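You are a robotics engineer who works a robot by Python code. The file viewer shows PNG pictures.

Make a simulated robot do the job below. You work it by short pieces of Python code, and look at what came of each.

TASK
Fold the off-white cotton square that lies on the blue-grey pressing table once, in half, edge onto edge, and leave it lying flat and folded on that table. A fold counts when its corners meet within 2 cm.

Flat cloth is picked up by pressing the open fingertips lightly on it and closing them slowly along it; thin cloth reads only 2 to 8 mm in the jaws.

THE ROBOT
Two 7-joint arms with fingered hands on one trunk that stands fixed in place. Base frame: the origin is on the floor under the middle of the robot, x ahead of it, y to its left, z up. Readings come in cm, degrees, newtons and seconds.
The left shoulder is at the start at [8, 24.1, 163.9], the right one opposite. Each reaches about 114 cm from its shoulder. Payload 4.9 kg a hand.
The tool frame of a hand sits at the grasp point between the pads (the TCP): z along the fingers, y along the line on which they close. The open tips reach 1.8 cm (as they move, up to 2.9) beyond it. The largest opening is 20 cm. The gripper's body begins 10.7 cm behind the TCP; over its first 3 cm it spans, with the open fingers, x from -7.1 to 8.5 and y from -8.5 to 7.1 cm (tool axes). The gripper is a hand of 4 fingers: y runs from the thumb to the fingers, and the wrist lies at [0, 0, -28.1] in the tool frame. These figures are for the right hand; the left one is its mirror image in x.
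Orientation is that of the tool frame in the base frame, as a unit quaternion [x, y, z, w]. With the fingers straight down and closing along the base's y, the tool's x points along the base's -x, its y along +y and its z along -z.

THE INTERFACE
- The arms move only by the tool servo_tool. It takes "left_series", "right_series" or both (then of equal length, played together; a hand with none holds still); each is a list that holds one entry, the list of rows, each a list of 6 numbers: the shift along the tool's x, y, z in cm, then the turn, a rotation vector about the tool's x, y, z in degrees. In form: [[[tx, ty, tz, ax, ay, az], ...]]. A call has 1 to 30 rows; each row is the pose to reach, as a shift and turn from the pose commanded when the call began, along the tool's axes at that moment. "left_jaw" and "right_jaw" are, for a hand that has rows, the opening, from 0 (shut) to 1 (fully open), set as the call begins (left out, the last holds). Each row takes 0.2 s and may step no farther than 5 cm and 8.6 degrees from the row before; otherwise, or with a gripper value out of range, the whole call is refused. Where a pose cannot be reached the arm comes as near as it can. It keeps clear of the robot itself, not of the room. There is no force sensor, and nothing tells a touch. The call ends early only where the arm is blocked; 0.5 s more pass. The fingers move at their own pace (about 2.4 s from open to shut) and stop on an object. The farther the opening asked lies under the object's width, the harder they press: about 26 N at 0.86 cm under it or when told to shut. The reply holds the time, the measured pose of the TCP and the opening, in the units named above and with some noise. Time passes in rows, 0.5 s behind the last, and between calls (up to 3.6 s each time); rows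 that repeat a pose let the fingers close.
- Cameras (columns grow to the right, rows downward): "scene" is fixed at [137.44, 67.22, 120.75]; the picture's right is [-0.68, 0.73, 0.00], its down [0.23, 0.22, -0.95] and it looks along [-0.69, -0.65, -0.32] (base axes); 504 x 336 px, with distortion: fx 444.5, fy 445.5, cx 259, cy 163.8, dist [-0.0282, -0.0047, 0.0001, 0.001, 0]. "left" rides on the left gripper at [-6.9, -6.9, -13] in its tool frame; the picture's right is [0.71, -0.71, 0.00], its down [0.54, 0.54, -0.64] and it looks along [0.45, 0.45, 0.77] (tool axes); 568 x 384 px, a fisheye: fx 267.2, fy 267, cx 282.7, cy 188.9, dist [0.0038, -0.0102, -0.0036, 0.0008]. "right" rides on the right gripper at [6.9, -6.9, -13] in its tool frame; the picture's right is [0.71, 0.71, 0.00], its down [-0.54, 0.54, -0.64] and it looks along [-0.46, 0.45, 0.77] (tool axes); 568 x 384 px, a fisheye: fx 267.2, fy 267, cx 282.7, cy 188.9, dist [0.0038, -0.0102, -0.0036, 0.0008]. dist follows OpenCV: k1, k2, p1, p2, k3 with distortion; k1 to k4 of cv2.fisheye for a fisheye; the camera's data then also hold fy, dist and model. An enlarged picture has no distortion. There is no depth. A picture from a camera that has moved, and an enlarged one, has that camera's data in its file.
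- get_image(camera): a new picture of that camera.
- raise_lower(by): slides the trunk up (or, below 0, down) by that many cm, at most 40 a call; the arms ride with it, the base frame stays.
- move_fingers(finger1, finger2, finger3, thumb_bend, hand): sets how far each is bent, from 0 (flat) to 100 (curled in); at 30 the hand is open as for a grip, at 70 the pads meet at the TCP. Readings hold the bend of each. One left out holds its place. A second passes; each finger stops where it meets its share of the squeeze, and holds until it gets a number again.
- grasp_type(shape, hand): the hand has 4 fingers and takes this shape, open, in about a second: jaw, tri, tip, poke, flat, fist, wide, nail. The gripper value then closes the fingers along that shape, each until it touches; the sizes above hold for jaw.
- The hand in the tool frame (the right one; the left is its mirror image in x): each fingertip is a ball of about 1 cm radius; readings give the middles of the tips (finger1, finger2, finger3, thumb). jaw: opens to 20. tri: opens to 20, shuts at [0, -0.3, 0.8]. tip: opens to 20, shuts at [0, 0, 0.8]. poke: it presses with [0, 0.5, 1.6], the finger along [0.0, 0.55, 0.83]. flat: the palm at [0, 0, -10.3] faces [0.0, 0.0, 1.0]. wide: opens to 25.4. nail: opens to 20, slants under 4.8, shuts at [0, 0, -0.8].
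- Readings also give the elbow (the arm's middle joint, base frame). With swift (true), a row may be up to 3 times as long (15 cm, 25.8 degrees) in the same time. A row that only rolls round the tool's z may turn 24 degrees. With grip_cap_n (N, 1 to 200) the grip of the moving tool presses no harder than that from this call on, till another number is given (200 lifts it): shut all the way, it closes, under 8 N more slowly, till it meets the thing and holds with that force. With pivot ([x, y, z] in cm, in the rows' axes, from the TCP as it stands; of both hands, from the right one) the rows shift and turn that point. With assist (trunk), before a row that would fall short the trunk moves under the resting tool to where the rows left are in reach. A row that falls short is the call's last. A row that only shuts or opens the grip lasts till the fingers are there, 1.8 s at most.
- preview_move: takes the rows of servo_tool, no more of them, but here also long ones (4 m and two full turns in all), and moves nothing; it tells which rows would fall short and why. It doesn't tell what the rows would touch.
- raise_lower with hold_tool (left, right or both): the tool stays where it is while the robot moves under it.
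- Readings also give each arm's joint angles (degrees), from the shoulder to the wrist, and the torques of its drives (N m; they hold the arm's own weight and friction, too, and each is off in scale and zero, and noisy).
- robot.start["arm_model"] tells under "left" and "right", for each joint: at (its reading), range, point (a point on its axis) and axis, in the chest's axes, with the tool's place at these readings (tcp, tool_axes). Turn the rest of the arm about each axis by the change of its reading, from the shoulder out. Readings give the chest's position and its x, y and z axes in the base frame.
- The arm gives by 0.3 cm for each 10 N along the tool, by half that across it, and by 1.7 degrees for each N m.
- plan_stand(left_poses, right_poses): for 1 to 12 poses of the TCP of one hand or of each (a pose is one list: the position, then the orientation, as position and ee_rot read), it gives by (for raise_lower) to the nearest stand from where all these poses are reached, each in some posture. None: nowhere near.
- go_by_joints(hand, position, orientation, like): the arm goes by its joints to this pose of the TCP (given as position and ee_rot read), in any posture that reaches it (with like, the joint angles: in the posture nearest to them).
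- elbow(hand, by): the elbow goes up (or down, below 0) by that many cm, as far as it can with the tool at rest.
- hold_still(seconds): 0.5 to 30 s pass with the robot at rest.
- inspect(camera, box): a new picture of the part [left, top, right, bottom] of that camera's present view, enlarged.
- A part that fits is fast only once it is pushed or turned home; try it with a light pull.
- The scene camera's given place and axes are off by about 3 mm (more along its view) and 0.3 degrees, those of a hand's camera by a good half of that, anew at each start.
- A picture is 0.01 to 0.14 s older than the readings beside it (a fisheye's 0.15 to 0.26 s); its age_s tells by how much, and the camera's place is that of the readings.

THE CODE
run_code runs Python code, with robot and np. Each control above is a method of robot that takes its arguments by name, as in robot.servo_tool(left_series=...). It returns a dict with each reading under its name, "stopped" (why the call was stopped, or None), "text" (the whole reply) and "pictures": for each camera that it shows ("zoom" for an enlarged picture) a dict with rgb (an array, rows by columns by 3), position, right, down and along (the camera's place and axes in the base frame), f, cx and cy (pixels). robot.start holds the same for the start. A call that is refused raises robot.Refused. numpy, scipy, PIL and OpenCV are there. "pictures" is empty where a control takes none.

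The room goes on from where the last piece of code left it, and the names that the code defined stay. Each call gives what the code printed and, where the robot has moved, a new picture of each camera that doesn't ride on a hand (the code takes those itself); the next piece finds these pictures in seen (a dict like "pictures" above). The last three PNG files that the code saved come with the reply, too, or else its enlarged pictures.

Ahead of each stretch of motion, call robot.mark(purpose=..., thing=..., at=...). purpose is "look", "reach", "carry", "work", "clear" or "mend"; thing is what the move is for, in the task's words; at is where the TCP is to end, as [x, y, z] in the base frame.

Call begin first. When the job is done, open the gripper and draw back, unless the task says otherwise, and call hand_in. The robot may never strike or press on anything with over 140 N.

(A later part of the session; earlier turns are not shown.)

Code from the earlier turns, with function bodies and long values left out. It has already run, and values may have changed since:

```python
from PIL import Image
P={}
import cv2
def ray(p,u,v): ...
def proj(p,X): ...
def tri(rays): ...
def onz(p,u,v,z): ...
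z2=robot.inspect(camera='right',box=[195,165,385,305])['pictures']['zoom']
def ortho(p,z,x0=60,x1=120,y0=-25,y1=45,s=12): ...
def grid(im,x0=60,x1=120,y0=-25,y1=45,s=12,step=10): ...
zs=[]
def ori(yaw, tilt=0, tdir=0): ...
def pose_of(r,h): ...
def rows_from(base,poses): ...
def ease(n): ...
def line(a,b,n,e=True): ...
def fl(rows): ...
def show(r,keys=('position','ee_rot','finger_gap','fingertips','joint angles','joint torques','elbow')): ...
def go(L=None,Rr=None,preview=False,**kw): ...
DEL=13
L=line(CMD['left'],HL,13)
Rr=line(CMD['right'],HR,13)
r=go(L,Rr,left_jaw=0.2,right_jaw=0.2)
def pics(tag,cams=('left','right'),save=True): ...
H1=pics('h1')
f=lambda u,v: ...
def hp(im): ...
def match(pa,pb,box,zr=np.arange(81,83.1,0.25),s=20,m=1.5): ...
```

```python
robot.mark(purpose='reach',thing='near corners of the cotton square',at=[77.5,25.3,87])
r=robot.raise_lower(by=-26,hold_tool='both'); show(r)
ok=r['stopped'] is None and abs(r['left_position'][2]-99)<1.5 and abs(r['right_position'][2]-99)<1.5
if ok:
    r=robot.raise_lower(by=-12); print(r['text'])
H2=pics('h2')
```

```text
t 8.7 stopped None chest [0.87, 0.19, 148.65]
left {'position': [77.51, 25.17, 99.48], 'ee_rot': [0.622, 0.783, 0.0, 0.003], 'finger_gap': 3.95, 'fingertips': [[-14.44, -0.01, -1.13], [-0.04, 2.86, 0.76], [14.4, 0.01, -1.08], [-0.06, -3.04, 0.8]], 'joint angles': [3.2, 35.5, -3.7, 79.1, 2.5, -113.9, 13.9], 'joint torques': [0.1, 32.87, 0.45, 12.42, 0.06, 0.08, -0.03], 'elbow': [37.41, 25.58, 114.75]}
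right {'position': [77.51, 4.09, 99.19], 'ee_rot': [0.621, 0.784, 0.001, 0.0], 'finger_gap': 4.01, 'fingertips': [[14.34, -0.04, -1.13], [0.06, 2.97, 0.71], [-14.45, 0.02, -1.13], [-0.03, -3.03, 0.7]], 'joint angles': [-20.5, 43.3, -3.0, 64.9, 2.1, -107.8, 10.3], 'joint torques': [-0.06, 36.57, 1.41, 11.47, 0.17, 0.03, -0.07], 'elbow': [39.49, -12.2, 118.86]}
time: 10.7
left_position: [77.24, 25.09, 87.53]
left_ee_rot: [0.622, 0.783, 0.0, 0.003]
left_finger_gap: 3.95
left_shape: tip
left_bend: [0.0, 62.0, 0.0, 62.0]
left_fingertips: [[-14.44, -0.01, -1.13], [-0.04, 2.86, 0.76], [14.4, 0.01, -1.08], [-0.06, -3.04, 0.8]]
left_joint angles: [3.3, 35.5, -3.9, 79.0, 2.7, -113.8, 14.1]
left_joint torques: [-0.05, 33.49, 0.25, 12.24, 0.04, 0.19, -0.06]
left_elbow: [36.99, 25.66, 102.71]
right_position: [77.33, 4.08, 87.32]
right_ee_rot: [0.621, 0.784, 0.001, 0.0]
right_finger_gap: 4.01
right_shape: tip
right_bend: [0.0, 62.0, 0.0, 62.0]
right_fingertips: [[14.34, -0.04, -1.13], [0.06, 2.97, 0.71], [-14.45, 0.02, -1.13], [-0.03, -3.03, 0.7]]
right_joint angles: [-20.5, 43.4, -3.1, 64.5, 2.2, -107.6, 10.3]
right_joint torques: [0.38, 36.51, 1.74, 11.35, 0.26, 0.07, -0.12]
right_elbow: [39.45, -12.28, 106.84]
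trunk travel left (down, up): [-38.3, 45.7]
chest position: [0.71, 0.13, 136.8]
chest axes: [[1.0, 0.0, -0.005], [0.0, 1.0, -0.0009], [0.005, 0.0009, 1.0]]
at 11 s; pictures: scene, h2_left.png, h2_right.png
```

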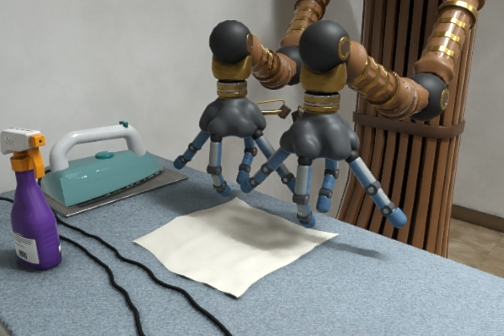

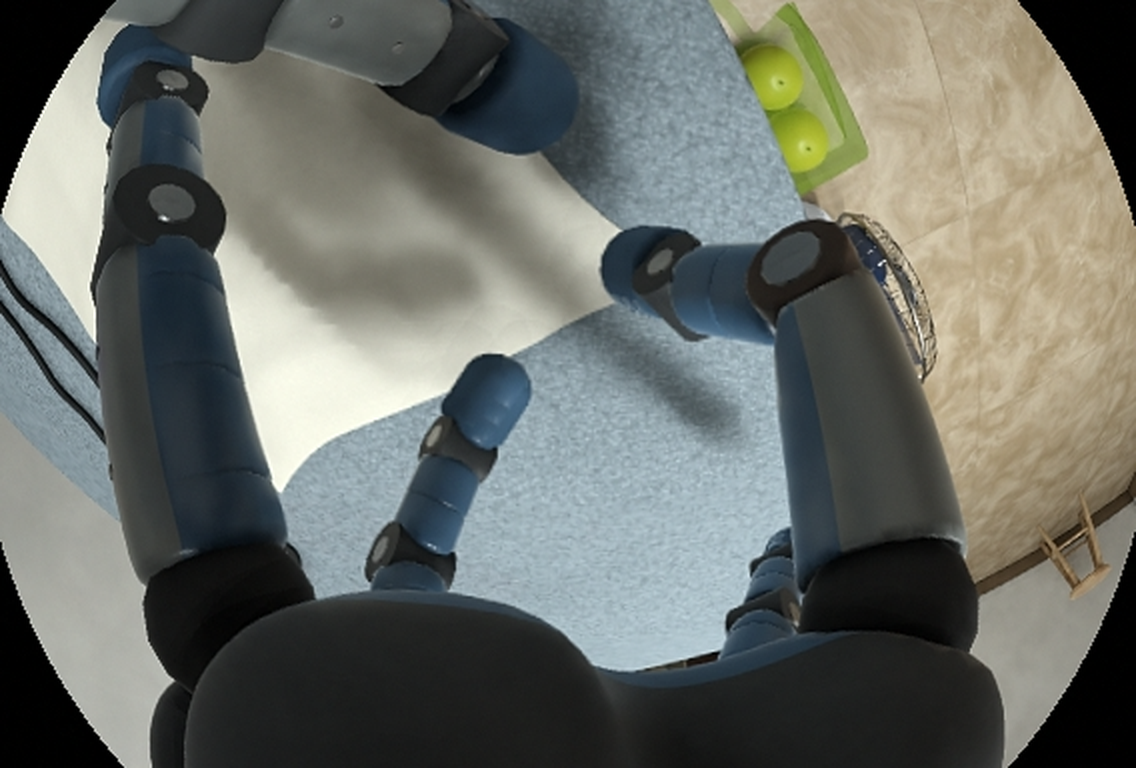

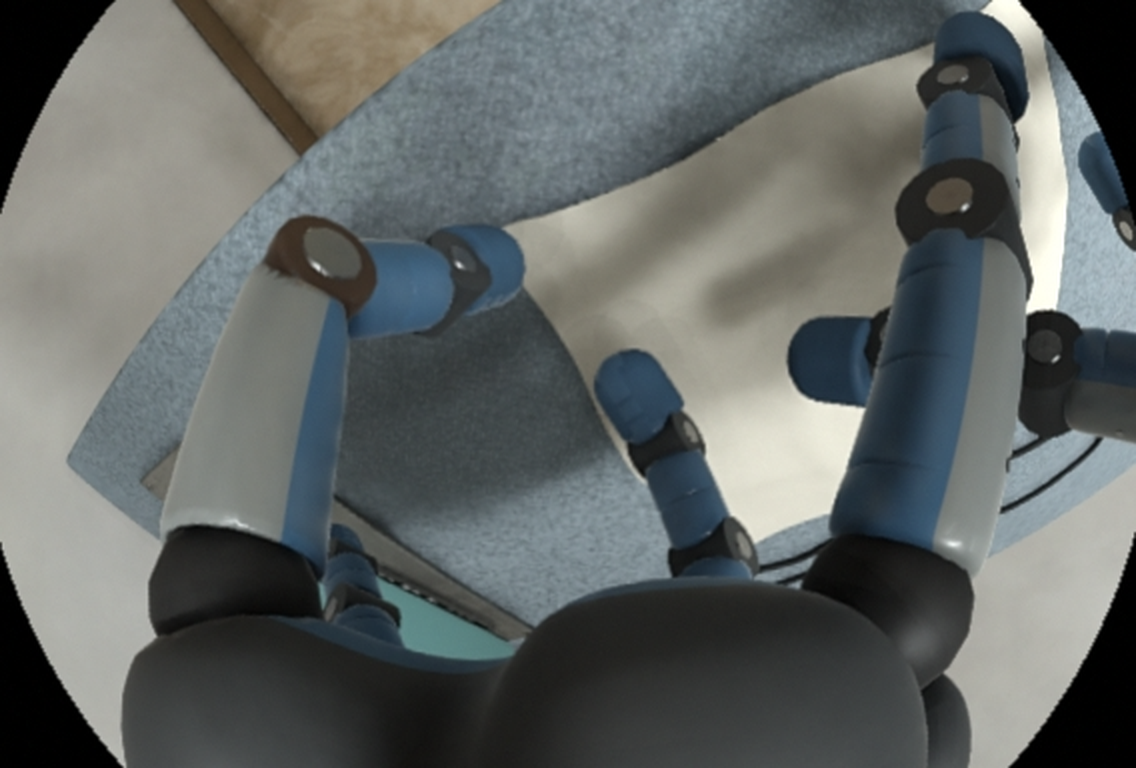

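```python
zr_=np.arange(81,82.8,0.25)
print('left');match(H1['left'],H2['left'],(82,90,38,48),zr_)
print('left b');match(H1['left'],H2['left'],(69,71.5,20,25),zr_)
print('right');match(H1['right'],H2['right'],(69,73.5,4,12),zr_)
print('right start');match(P['right'],H2['right'],(69,73.5,4,12),zr_)
CMD={h:(pose_of(r,h)[0],ori(-90+DEL)) for h in('left','right')}
for x,tl,tr in [(96,15,20),(96,18,25),(96,20,30),(98,25,30),(101,30,35),(102,30,40)]:
    t=go([(np.array([x,25,84.]),ori(-90+DEL,tl,DEL))],[(np.array([x,4,84.]),ori(-90+DEL,tr,DEL))],preview=True)['text']
    print(x,tl,tr,t)
Image.fromarray(grid(ortho(H2['left'],82.0,68,90,16,38,36),68,90,16,38,36,2)).save('a.png')
Image.fromarray(grid(ortho(H2['right'],82.0,68,90,-4,18,36),68,90,-4,18,36,2)).save('b.png')
```

```text
left
81.0 0.63 dx 0.1 dy -0.2
81.25 0.64 dx 0.15 dy -0.05
81.5 0.65 dx 0.25 dy 0.05
81.75 0.64 dx 0.3 dy 0.2
82.0 0.65 dx 0.4 dy 0.35
82.25 0.63 dx 0.45 dy 0.5
82.5 0.62 dx 0.55 dy 0.65
82.75 0.58 dx 0.6 dy 0.8
left b
81.0 0.91 dx 0.25 dy -0.1
81.25 0.93 dx 0.25 dy -0.05
81.5 0.92 dx 0.2 dy 0.0
81.75 0.94 dx 0.2 dy 0.0
82.0 0.95 dx 0.2 dy 0.05
82.25 0.94 dx 0.2 dy 0.05
82.5 0.93 dx 0.2 dy 0.1
82.75 0.9 dx 0.15 dy 0.15
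right
81.0 0.92 dx 0.0 dy 0.1
81.25 0.93 dx 0.0 dy 0.1
81.5 0.93 dx 0.0 dy 0.1
81.75 0.93 dx 0.0 dy 0.1
82.0 0.93 dx 0.0 dy 0.1
82.25 0.92 dx 0.0 dy 0.1
82.5 0.91 dx 0.0 dy 0.05
82.75 0.9 dx 0.0 dy 0.05
right start
81.0 0.29 dx 0.35 dy 0.55
81.25 0.28 dx 0.3 dy 0.35
81.5 0.27 dx 0.25 dy 0.15
81.75 0.26 dx 0.15 dy -0.05
82.0 0.25 dx 0.1 dy -0.3
82.25 0.23 dx 0.05 dy -0.5
82.5 0.22 dx 0.0 dy -0.7
82.75 0.21 dx -0.1 dy -0.9
96 15 20 right hand would fall short: row 1 (row 1: the arm is stretched; short by 0.5 cm and 0.0 degrees; the last pose is in reach with the trunk moved by -5.0 cm; with assist the robot looks for a place from which the rows are in reach)
left fingertips at the last pose, as now bent (base frame): [[99.1, 10.9, 85.0], [99.0, 25.7, 84.0], [92.6, 39.0, 85.0], [93.5, 24.4, 82.4]]
right fingertips at the last pose, as now bent (base frame): [[92.5, 17.9, 84.9], [99.1, 4.6, 84.1], [99.0, -10.2, 84.9], [93.6, 3.3, 82.1]]
96 18 25 every row is in reach
left fingertips at the last pose, as now bent (base frame): [[99.0, 10.9, 85.0], [99.0, 25.7, 84.1], [92.5, 39.0, 85.0], [93.6, 24.4, 82.3]]
right fingertips at the last pose, as now bent (base frame): [[92.4, 17.8, 84.9], [99.1, 4.6, 84.4], [98.9, -10.2, 84.9], [93.8, 3.4, 81.9]]
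96 20 30 every row is in reach
left fingertips at the last pose, as now bent (base frame): [[99.0, 10.9, 85.0], [99.0, 25.7, 84.2], [92.5, 39.0, 85.0], [93.6, 24.5, 82.2]]
right fingertips at the last pose, as now bent (base frame): [[92.3, 17.8, 84.8], [99.0, 4.6, 84.7], [98.8, -10.2, 84.8], [93.9, 3.4, 81.7]]
98 25 30 every row is in reach
left fingertips at the last pose, as now bent (base frame): [[100.9, 10.9, 85.0], [101.0, 25.7, 84.5], [94.4, 39.0, 85.0], [95.8, 24.5, 82.0]]
right fingertips at the last pose, as now bent (base frame): [[94.3, 17.8, 84.8], [101.0, 4.6, 84.7], [100.8, -10.2, 84.8], [95.9, 3.4, 81.7]]
101 30 35 every row is in reach
left fingertips at the last pose, as now bent (base frame): [[103.8, 10.9, 84.9], [103.9, 25.7, 84.8], [97.3, 38.9, 84.9], [99.0, 24.5, 81.8]]
right fingertips at the last pose, as now bent (base frame): [[97.2, 17.8, 84.8], [103.9, 4.6, 84.9], [103.7, -10.3, 84.8], [99.1, 3.5, 81.5]]
102 30 40 every row is in reach
left fingertips at the last pose, as now bent (base frame): [[104.8, 10.9, 84.9], [105.0, 25.7, 84.8], [98.3, 38.9, 84.9], [100.0, 24.5, 81.8]]
right fingertips at the last pose, as now bent (base frame): [[98.2, 17.8, 84.7], [104.8, 4.5, 85.2], [104.6, -10.3, 84.7], [100.3, 3.5, 81.3]]
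at 11 s; pictures: scene, a.png, b.png
```

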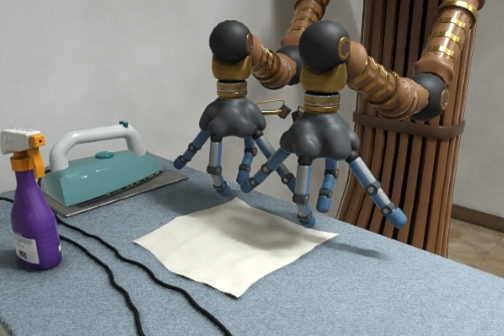

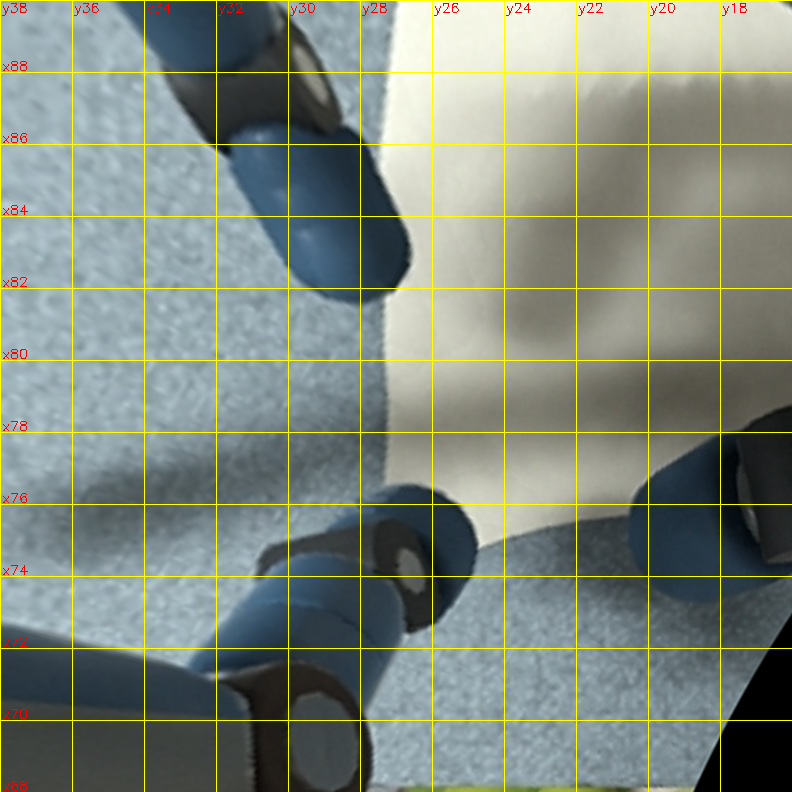

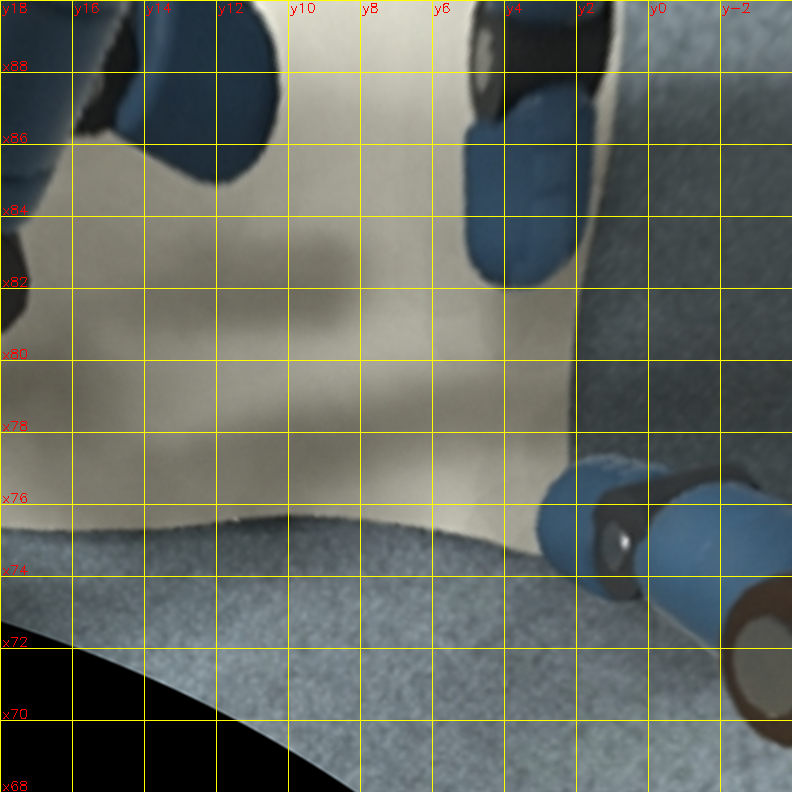

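```python
robot.mark(purpose='reach',thing='near corners of the cotton square',at=[77.9,25.4,83.45])
GL=(np.array([77.9,25.4,83.45]),ori(-90+DEL)); GR=(np.array([77.9,4.0,83.45]),ori(-90+DEL))
def soft(a,b,ks): return [(a[0]+(b[0]-a[0])*k,b[1]) for k in ks]
ks=[0.2,0.5,0.75,0.9,0.97,1]
r=go(soft(CMD['left'],GL,ks),soft(CMD['right'],GR,ks)); show(r)
H3=pics('h3')
```

```text
t 12.3 stopped None chest [0.37, 0.02, 136.77]
left {'position': [77.92, 25.28, 83.94], 'ee_rot': [0.622, 0.783, -0.002, 0.002], 'finger_gap': 4.08, 'fingertips': [[-14.44, -0.01, -1.13], [-0.04, 2.86, 0.76], [14.4, 0.01, -1.08], [-0.06, -3.04, 0.8]], 'joint angles': [3.5, 35.4, -3.8, 73.6, 2.6, -108.7, 13.6], 'joint torques': [0.89, 26.85, 0.48, 8.05, -0.23, 1.15, -0.04], 'elbow': [37.4, 25.41, 102.79]}
right {'position': [77.91, 4.05, 83.98], 'ee_rot': [0.621, 0.784, 0.0, -0.001], 'finger_gap': 3.98, 'fingertips': [[14.34, -0.04, -1.13], [0.01, 2.97, 0.78], [-14.45, 0.02, -1.13], [-0.02, -2.88, 0.77]], 'joint angles': [-20.3, 43.8, -3.1, 58.8, 2.2, -102.5, 9.9], 'joint torques': [0.4, 28.49, 1.43, 6.84, 0.24, 0.55, -0.05], 'elbow': [39.48, -12.19, 107.29]}
at 12 s; pictures: scene, h3_left.png, h3_right.png
```

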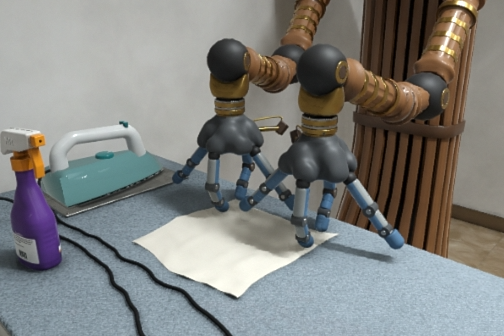

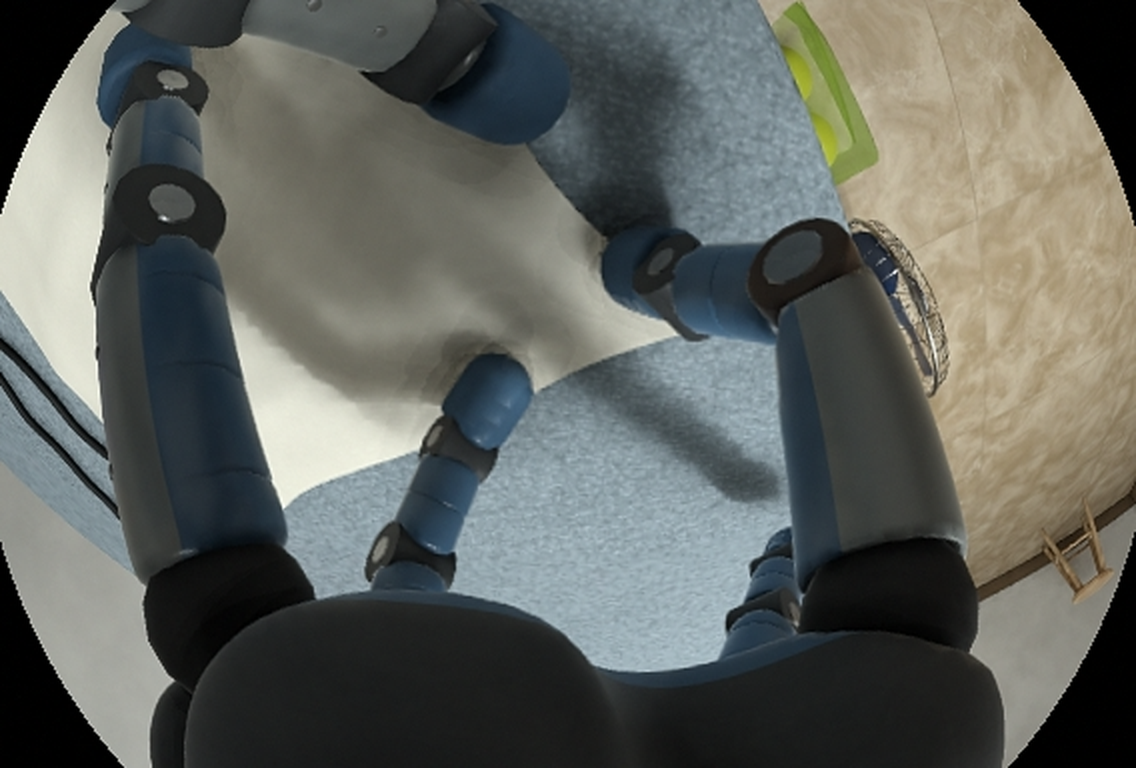

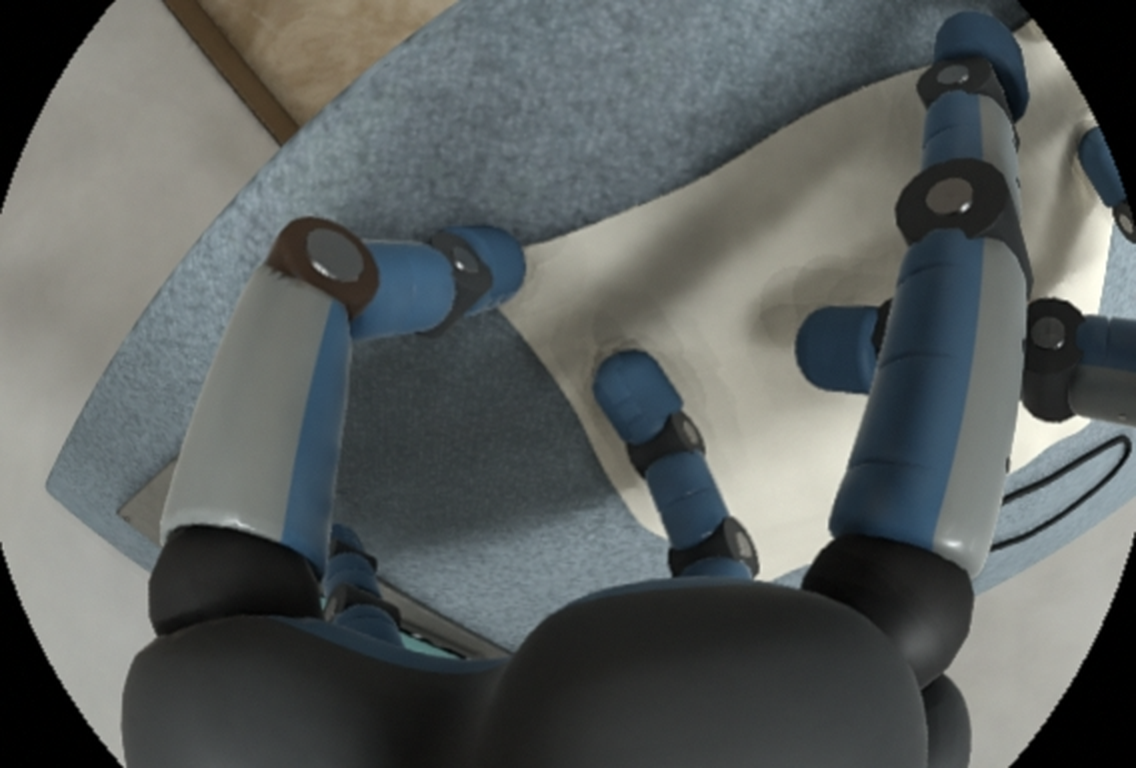

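```python
robot.mark(purpose='work',thing='pinch the near corners of the cotton square',at=[77.9,25.4,83.6])
GL2=(GL[0]+[0,0,0.15],GL[1]); GR2=(GR[0]+[0,0,0.18],GR[1])
r=go([GL2]*6,[GR2]*6,left_jaw=0,right_jaw=0,grip_cap_n=7); show(r)
H4=pics('h4')
z=robot.inspect(camera='scene',box=[190,170,360,280])['pictures']['zoom']; Image.fromarray(z['rgb']).resize((1008,664),Image.LANCZOS).save('z.png')
```

```text
t 14.0 stopped None chest [0.48, 0.13, 136.67]
left {'position': [78.09, 25.35, 83.92], 'ee_rot': [0.622, 0.783, 0.002, 0.005], 'finger_gap': 1.87, 'fingertips': [[-14.18, 0.01, -0.91], [0.01, 2.58, 0.78], [14.2, -0.03, -1.04], [0.03, -1.01, 0.81]], 'joint angles': [3.5, 35.2, -3.9, 74.2, 2.5, -108.6, 13.7], 'joint torques': [0.39, 26.45, 0.29, 9.13, -0.07, -0.14, -0.04], 'elbow': [37.12, 25.59, 102.75]}
right {'position': [77.88, 3.94, 83.7], 'ee_rot': [0.622, 0.783, -0.001, -0.001], 'finger_gap': 2.5, 'fingertips': [[13.67, 0.05, -0.46], [0.01, 0.87, 0.43], [-13.71, -0.05, -0.49], [-0.04, -2.25, 0.47]], 'joint angles': [-20.3, 43.6, -3.1, 59.0, 2.2, -102.6, 10.0], 'joint torques': [0.68, 34.95, 1.68, 10.77, 0.04, 0.39, -0.02], 'elbow': [39.66, -12.13, 107.01]}
at 15 s; pictures: scene, h4_left.png, h4_right.png, z.png
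```

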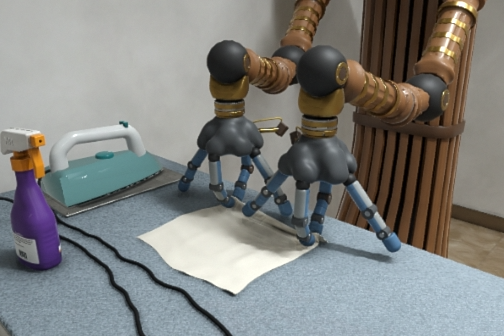

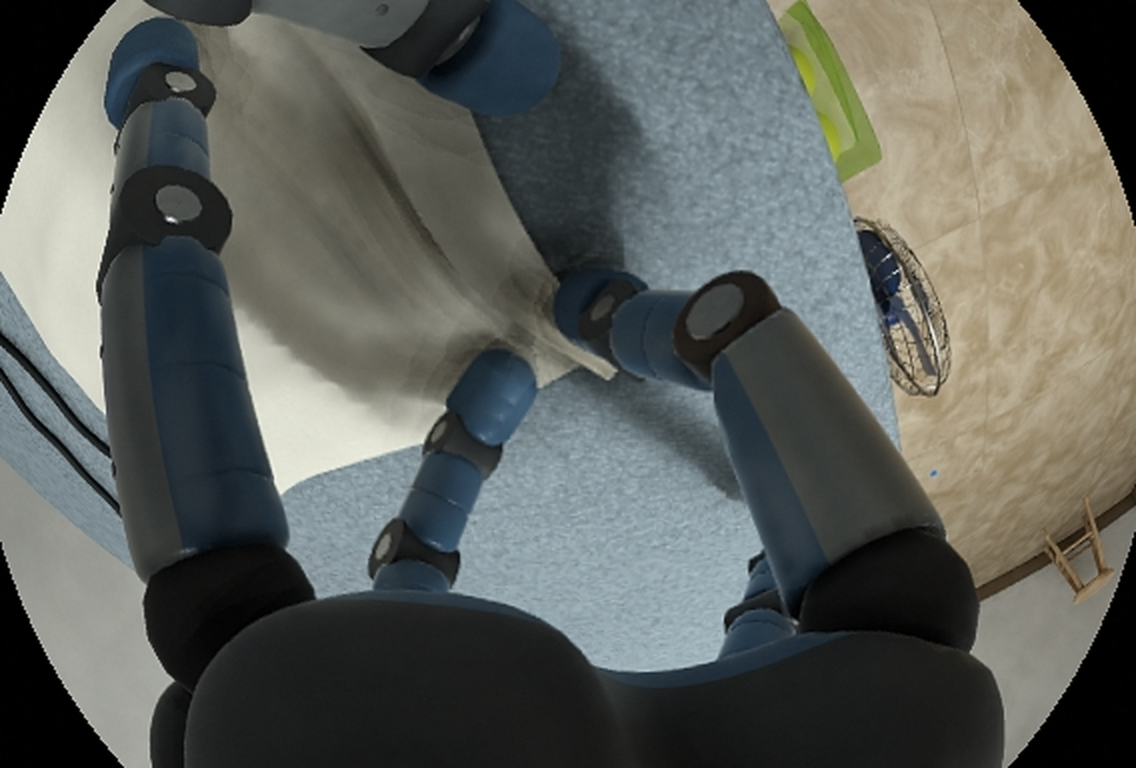

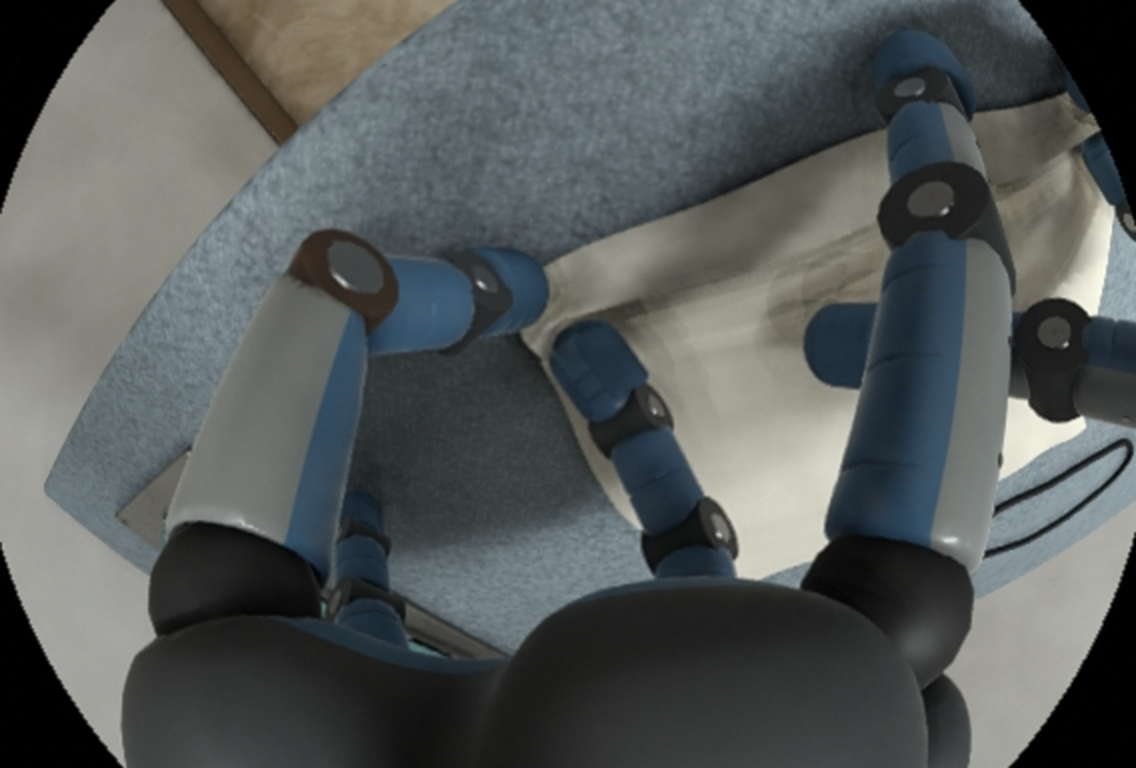

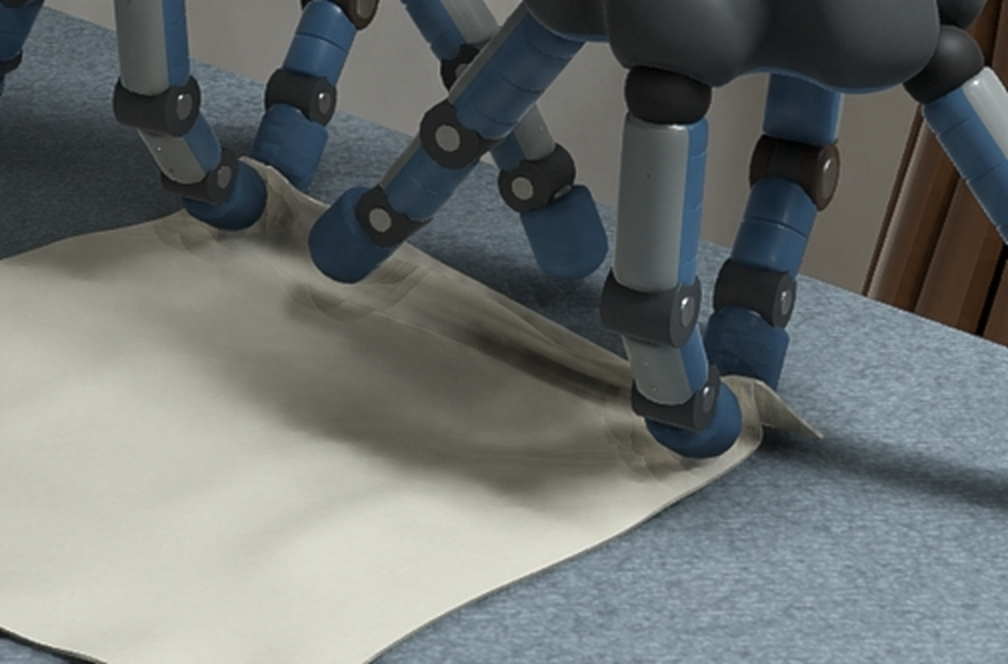

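```python
print(r['text'])
r=robot.get_image(camera='left'); print(r['text'])
H4=pics('h4')
z=robot.inspect(camera='scene',box=[190,170,360,280])['pictures']['zoom']; Image.fromarray(z['rgb']).resize((1008,664),Image.LANCZOS).save('z.png')
```

```text
time: 14.0
left_position: [78.09, 25.35, 83.92]
left_ee_rot: [0.622, 0.783, 0.002, 0.005]
left_finger_gap: 1.87
left_shape: tip
left_bend: [0.0, 64.0, 0.0, 69.0]
left_fingertips: [[-14.18, 0.01, -0.91], [0.01, 2.58, 0.78], [14.2, -0.03, -1.04], [0.03, -1.01, 0.81]]
left_joint angles: [3.5, 35.2, -3.9, 74.2, 2.5, -108.6, 13.7]
left_joint torques: [0.39, 26.45, 0.29, 9.13, -0.07, -0.14, -0.04]
left_elbow: [37.12, 25.59, 102.75]
right_position: [77.88, 3.94, 83.7]
right_ee_rot: [0.622, 0.783, -0.001, -0.001]
right_finger_gap: 2.5
right_shape: tip
right_bend: [10.0, 72.0, 10.0, 63.0]
right_fingertips: [[13.67, 0.05, -0.46], [0.01, 0.87, 0.43], [-13.71, -0.05, -0.49], [-0.04, -2.25, 0.47]]
right_joint angles: [-20.3, 43.6, -3.1, 59.0, 2.2, -102.6, 10.0]
right_joint torques: [0.68, 34.95, 1.68, 10.77, 0.04, 0.39, -0.02]
right_elbow: [39.66, -12.13, 107.01]
left joints allow a turn about the tool's z of: [210.0, -190.0]
right joints allow a turn about the tool's z of: [180.0, -200.0]
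trunk travel left (down, up): [-38.3, 45.7]
chest position: [0.48, 0.13, 136.67]
chest axes: [[1.0, 0.0, -0.0039], [0.0, 1.0, -0.0006], [0.0039, 0.0006, 1.0]]
taken
at 15 s; pictures: h4_left.png, h4_right.png, z.png
```

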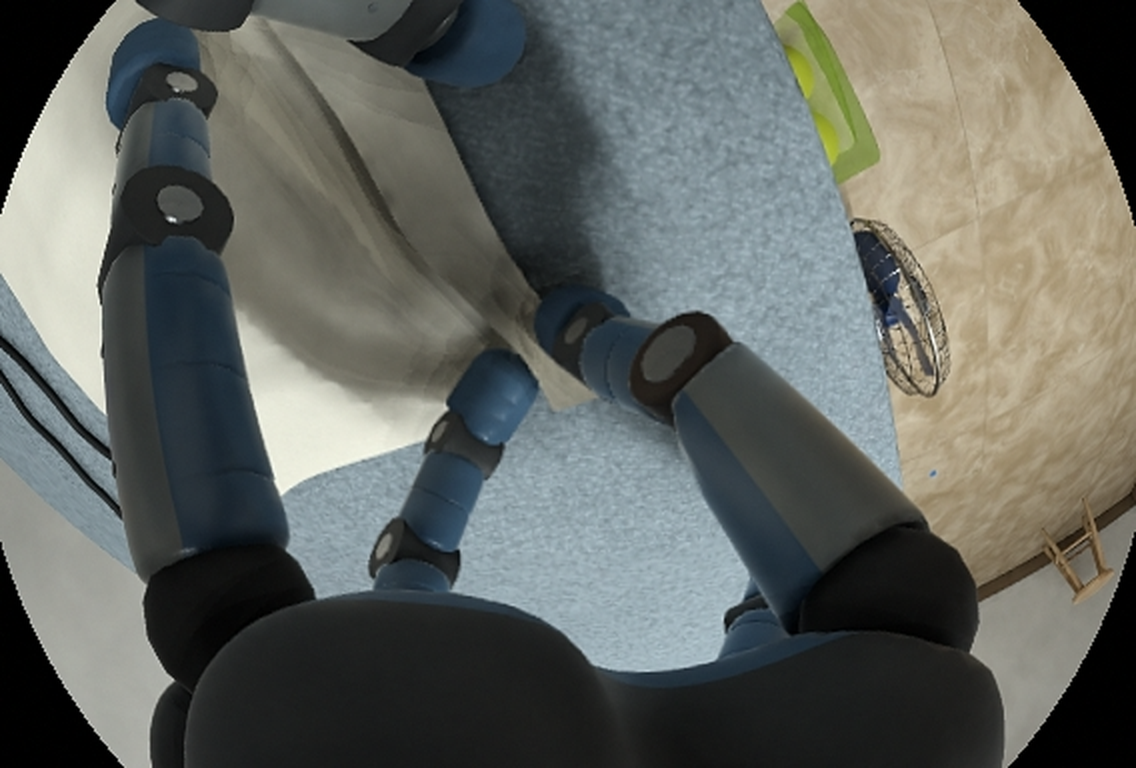

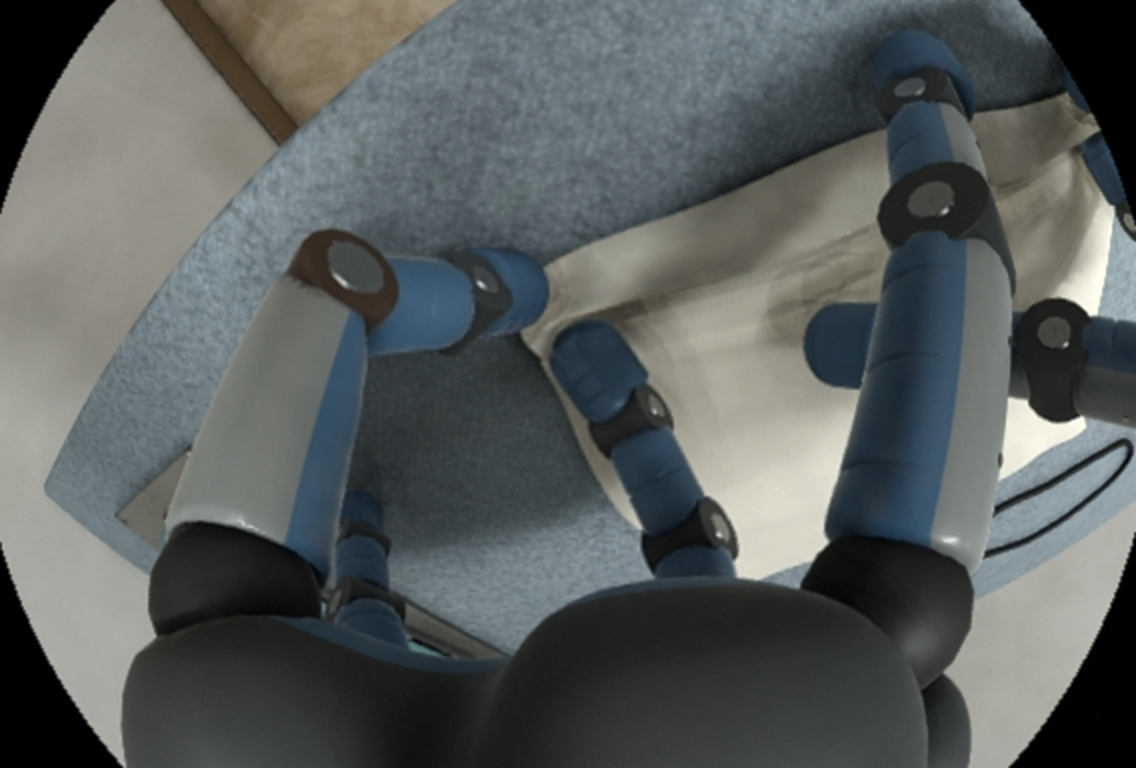

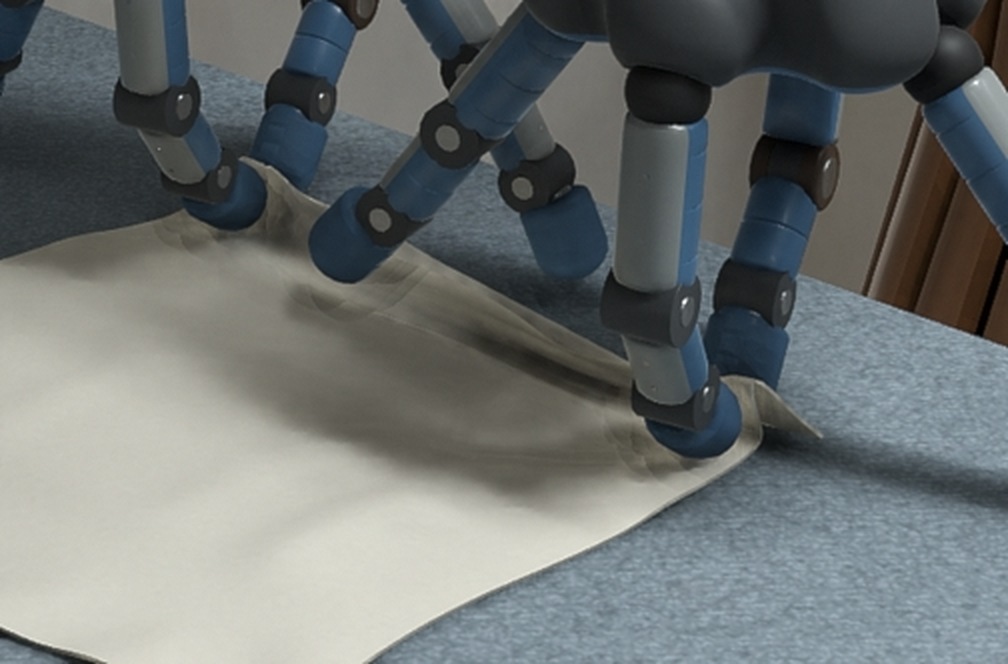

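```python
r=go([GL2],[GR2],left_jaw=0,right_jaw=0,grip_cap_n=15); print(r['text'])
H5=pics('h5')
z=robot.inspect(camera='scene',box=[190,170,360,280])['pictures']['zoom']; Image.fromarray(z['rgb']).resize((1008,664),Image.LANCZOS).save('z.png')
```

```text
time: 15.6
left_position: [78.16, 25.41, 83.72]
left_ee_rot: [0.622, 0.783, 0.001, 0.004]
left_finger_gap: 1.18
left_shape: tip
left_bend: [17.0, 67.0, 18.0, 70.0]
left_fingertips: [[-12.73, 0.08, 0.2], [-0.04, 2.03, 0.46], [12.74, -0.02, 0.13], [-0.1, 0.01, 0.52]]
left_joint angles: [3.5, 35.0, -3.9, 74.4, 2.5, -108.5, 13.7]
left_joint torques: [0.7, 29.93, 0.64, 11.27, -0.09, -0.25, -0.01]
left_elbow: [36.99, 25.64, 102.54]
right_position: [77.85, 3.9, 83.65]
right_ee_rot: [0.622, 0.783, 0.0, 0.0]
right_finger_gap: 2.12
right_shape: tip
right_bend: [24.0, 74.0, 24.0, 65.0]
right_fingertips: [[11.94, 0.06, 0.52], [0.1, 0.26, 0.07], [-11.91, -0.01, 0.47], [0.04, -1.59, 0.36]]
right_joint angles: [-20.4, 43.3, -3.1, 59.4, 2.2, -102.5, 10.0]
right_joint torques: [0.83, 36.26, 1.46, 11.33, -0.02, -0.16, -0.07]
right_elbow: [39.65, -11.94, 107.16]
left joints allow a turn about the tool's z of: [210.0, -190.0]
right joints allow a turn about the tool's z of: [180.0, -200.0]
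trunk travel left (down, up): [-38.3, 45.7]
chest position: [0.65, 0.07, 136.74]
chest axes: [[1.0, 0.0, -0.005], [0.0, 1.0, -0.0009], [0.005, 0.0009, 1.0]]
at 16 s; pictures: scene, h5_left.png, h5_right.png, z.png
```

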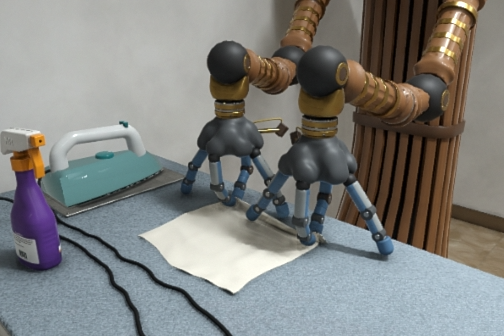

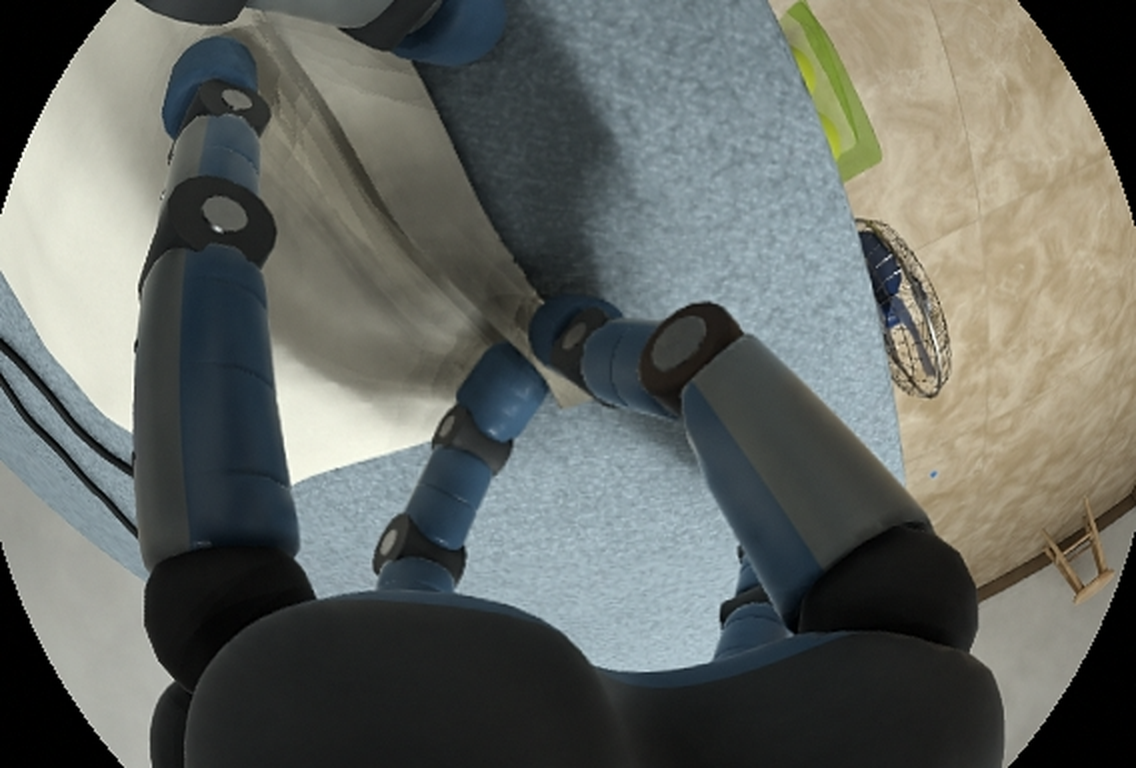

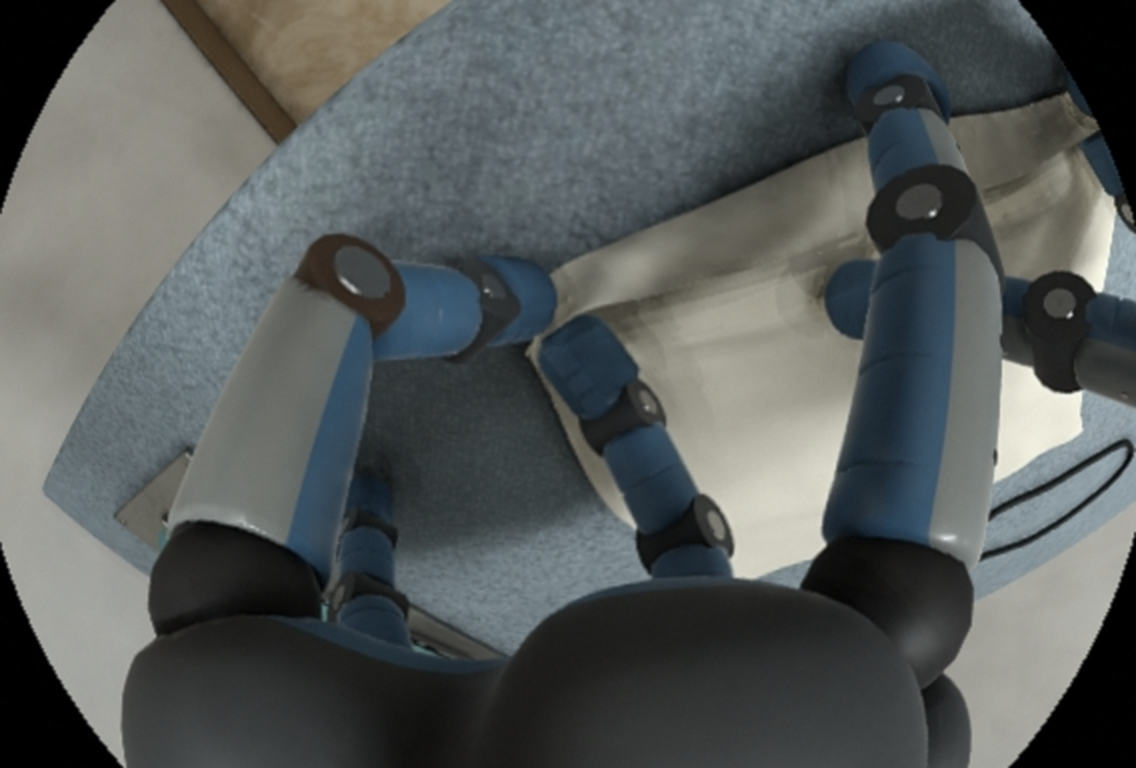

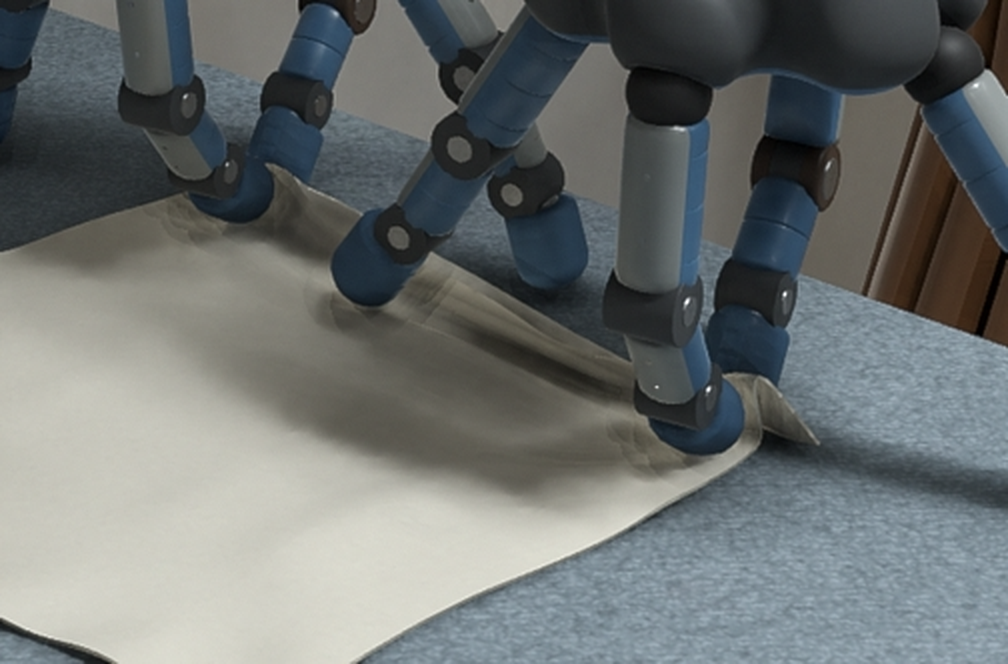

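```python
r=robot.move_fingers(finger1=0,finger3=0,hand='left'); show(r,('position','finger_gap','bend','fingertips'))
r=robot.move_fingers(finger1=0,finger3=0,hand='right'); show(r,('position','finger_gap','bend','fingertips'))
a=robot.inspect(camera='left',box=[210,120,330,230])['pictures']['zoom']
b=robot.inspect(camera='right',box=[220,110,340,220])['pictures']['zoom']
Image.fromarray(np.hstack([a['rgb'],b['rgb']])).save('a.png')
z=robot.inspect(camera='scene',box=[190,170,360,280])['pictures']['zoom']; Image.fromarray(z['rgb']).resize((1008,664),Image.LANCZOS).save('z.png')
```

```text
t 16.9 stopped None chest [0.63, 0.07, 136.74]
left {'position': [78.14, 25.41, 83.74], 'finger_gap': 12.06, 'bend': [12.0, 67.0, 10.0, 70.0], 'fingertips': [[-13.48, 0.02, -0.34], [-0.04, 2.03, 0.46], [13.89, 0.04, -0.99], [-0.1, 0.01, 0.52]]}
right {'position': [77.85, 3.9, 83.69], 'finger_gap': 1.89, 'bend': [26.0, 74.0, 26.0, 65.0], 'fingertips': [[11.6, 0.0, 0.6], [-0.03, 0.3, 0.12], [-11.56, -0.04, 0.57], [0.04, -1.59, 0.36]]}
t 18.1 stopped None chest [0.63, 0.07, 136.74]
left {'position': [78.14, 25.41, 83.74], 'finger_gap': 12.6, 'bend': [1.0, 67.0, 10.0, 70.0], 'fingertips': [[-13.99, -0.01, -0.94], [-0.04, 2.03, 0.46], [13.89, 0.04, -0.99], [-0.1, 0.01, 0.52]]}
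right {'position': [77.85, 3.9, 83.68], 'finger_gap': 12.39, 'bend': [11.0, 74.0, 11.0, 65.0], 'fingertips': [[13.73, -0.06, -0.88], [-0.03, 0.3, 0.12], [-13.82, -0.06, -0.83], [0.04, -1.59, 0.36]]}
at 18 s; pictures: scene, a.png, z.png
```

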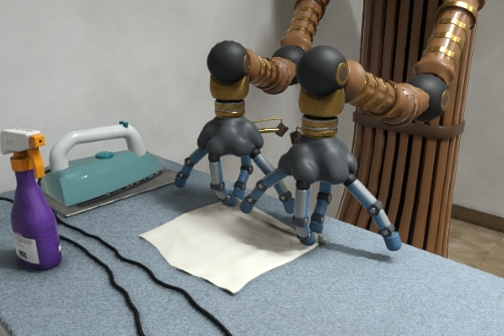

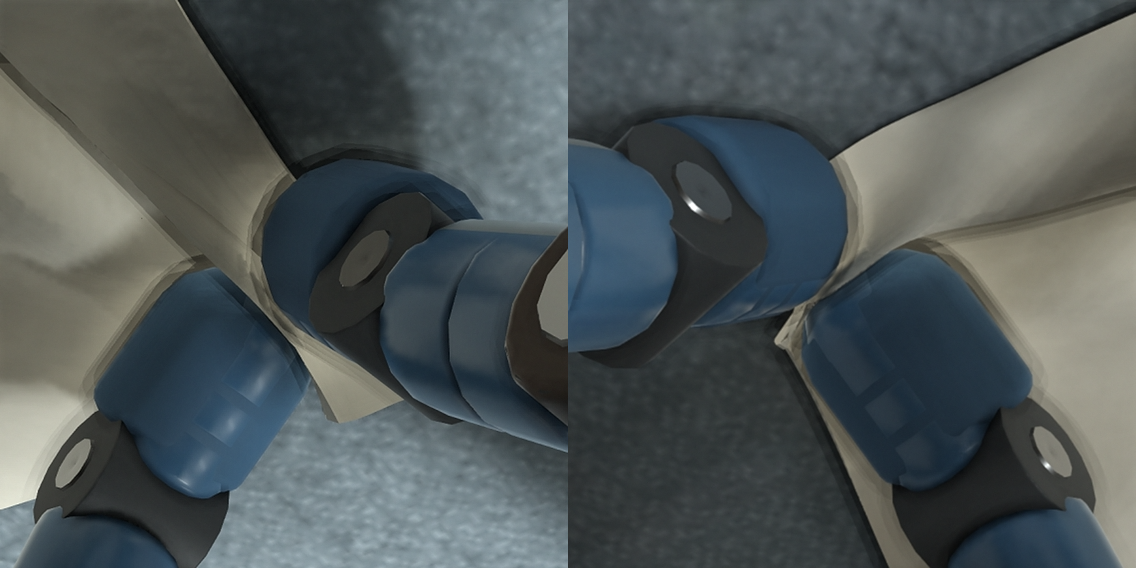

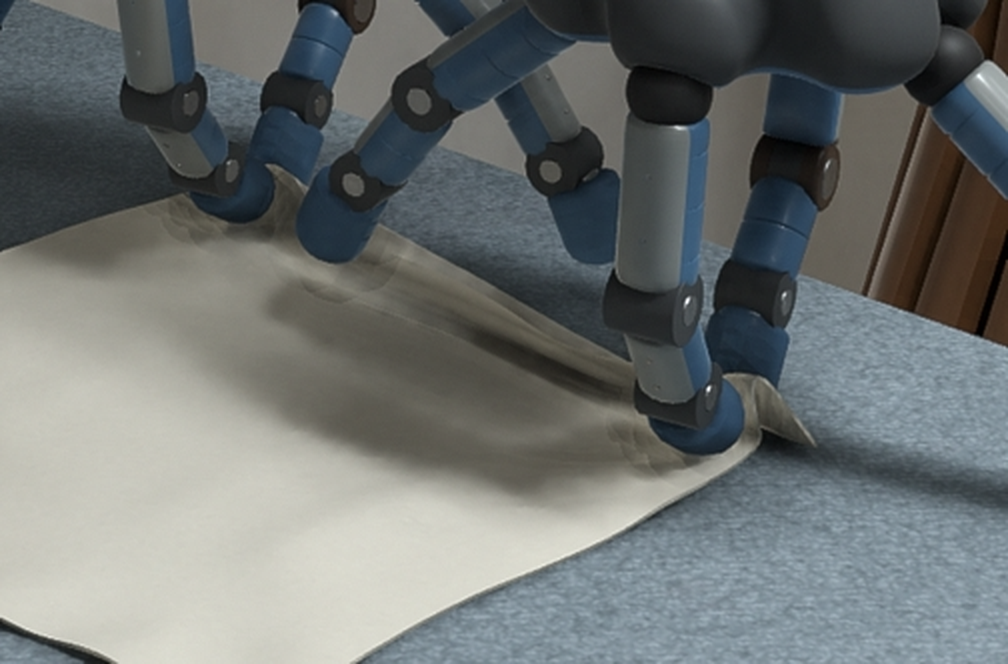

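```python
def pinch(r,h):
    p,Q=pose_of(r,h); t=np.array(r[h+'_fingertips']); o=(t[1]+t[3])/2
    return o,p+Q.apply(o)
OFF={h:pinch(r,h)[0] for h in('left','right')}
P0={h:pinch(r,h)[1] for h in('left','right')}
print(OFF,P0)
zc=robot.inspect(camera='scene',box=[120,170,360,320])['pictures']['zoom']
Image.fromarray(grid(ortho(zc,82.4,64,108,-8,36,18),64,108,-8,36,18,5)).save('a.png')
def hand_at(h,pt,tilt,yaw=DEL):
    Q=ori(-90+yaw,tilt,yaw); return (np.array(pt,float)-Q.apply(OFF[h]),Q)
from scipy.interpolate import CubicSpline
def path(h,keys,n,s=None):
    k=np.array(keys,float); d=np.r_[0,np.cumsum(np.linalg.norm(np.diff(k[:,:3],axis=0),axis=1))]; d/=d[-1]
    cs=CubicSpline(d,k,bc_type='natural'); s=ease(n) if s is None else s
    return [hand_at(h,v[:3],v[3]) for v in cs(s)]
pl,pr=P0['left'],P0['right']
L=path('left',[[*pl,0],[pl[0]+1.0,pl[1],86.5,1],[pl[0]+3.8,pl[1],89.3,5],[87.0,pl[1],90.3,10]],10)
Rr=path('right',[[*pr,0],[pr[0]+1.2,pr[1]+.1,86.6,1],[pr[0]+4.2,pr[1]+.2,89.3,6],[86.2,pr[1]+.3,90.3,12]],10)
print(go(L,Rr,preview=True)['text'])
```

```text
{'left': array([-0.07,  1.02,  0.49]), 'right': array([ 0.005, -0.645,  0.24 ])} {'left': array([79.15304723, 25.57089091, 83.25704097]), 'right': array([77.21991657,  3.75888724, 83.44181507])}
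every row is in reach
left fingertips at the last pose, as now bent (base frame): [[89.0, 11.7, 91.5], [88.0, 25.9, 90.4], [82.7, 38.9, 91.5], [86.1, 25.4, 90.0]]
right fingertips at the last pose, as now bent (base frame): [[83.6, 17.5, 91.3], [87.2, 4.2, 90.5], [89.8, -9.4, 91.3], [85.4, 3.8, 89.8]]
at 18 s; pictures: scene, a.png
```

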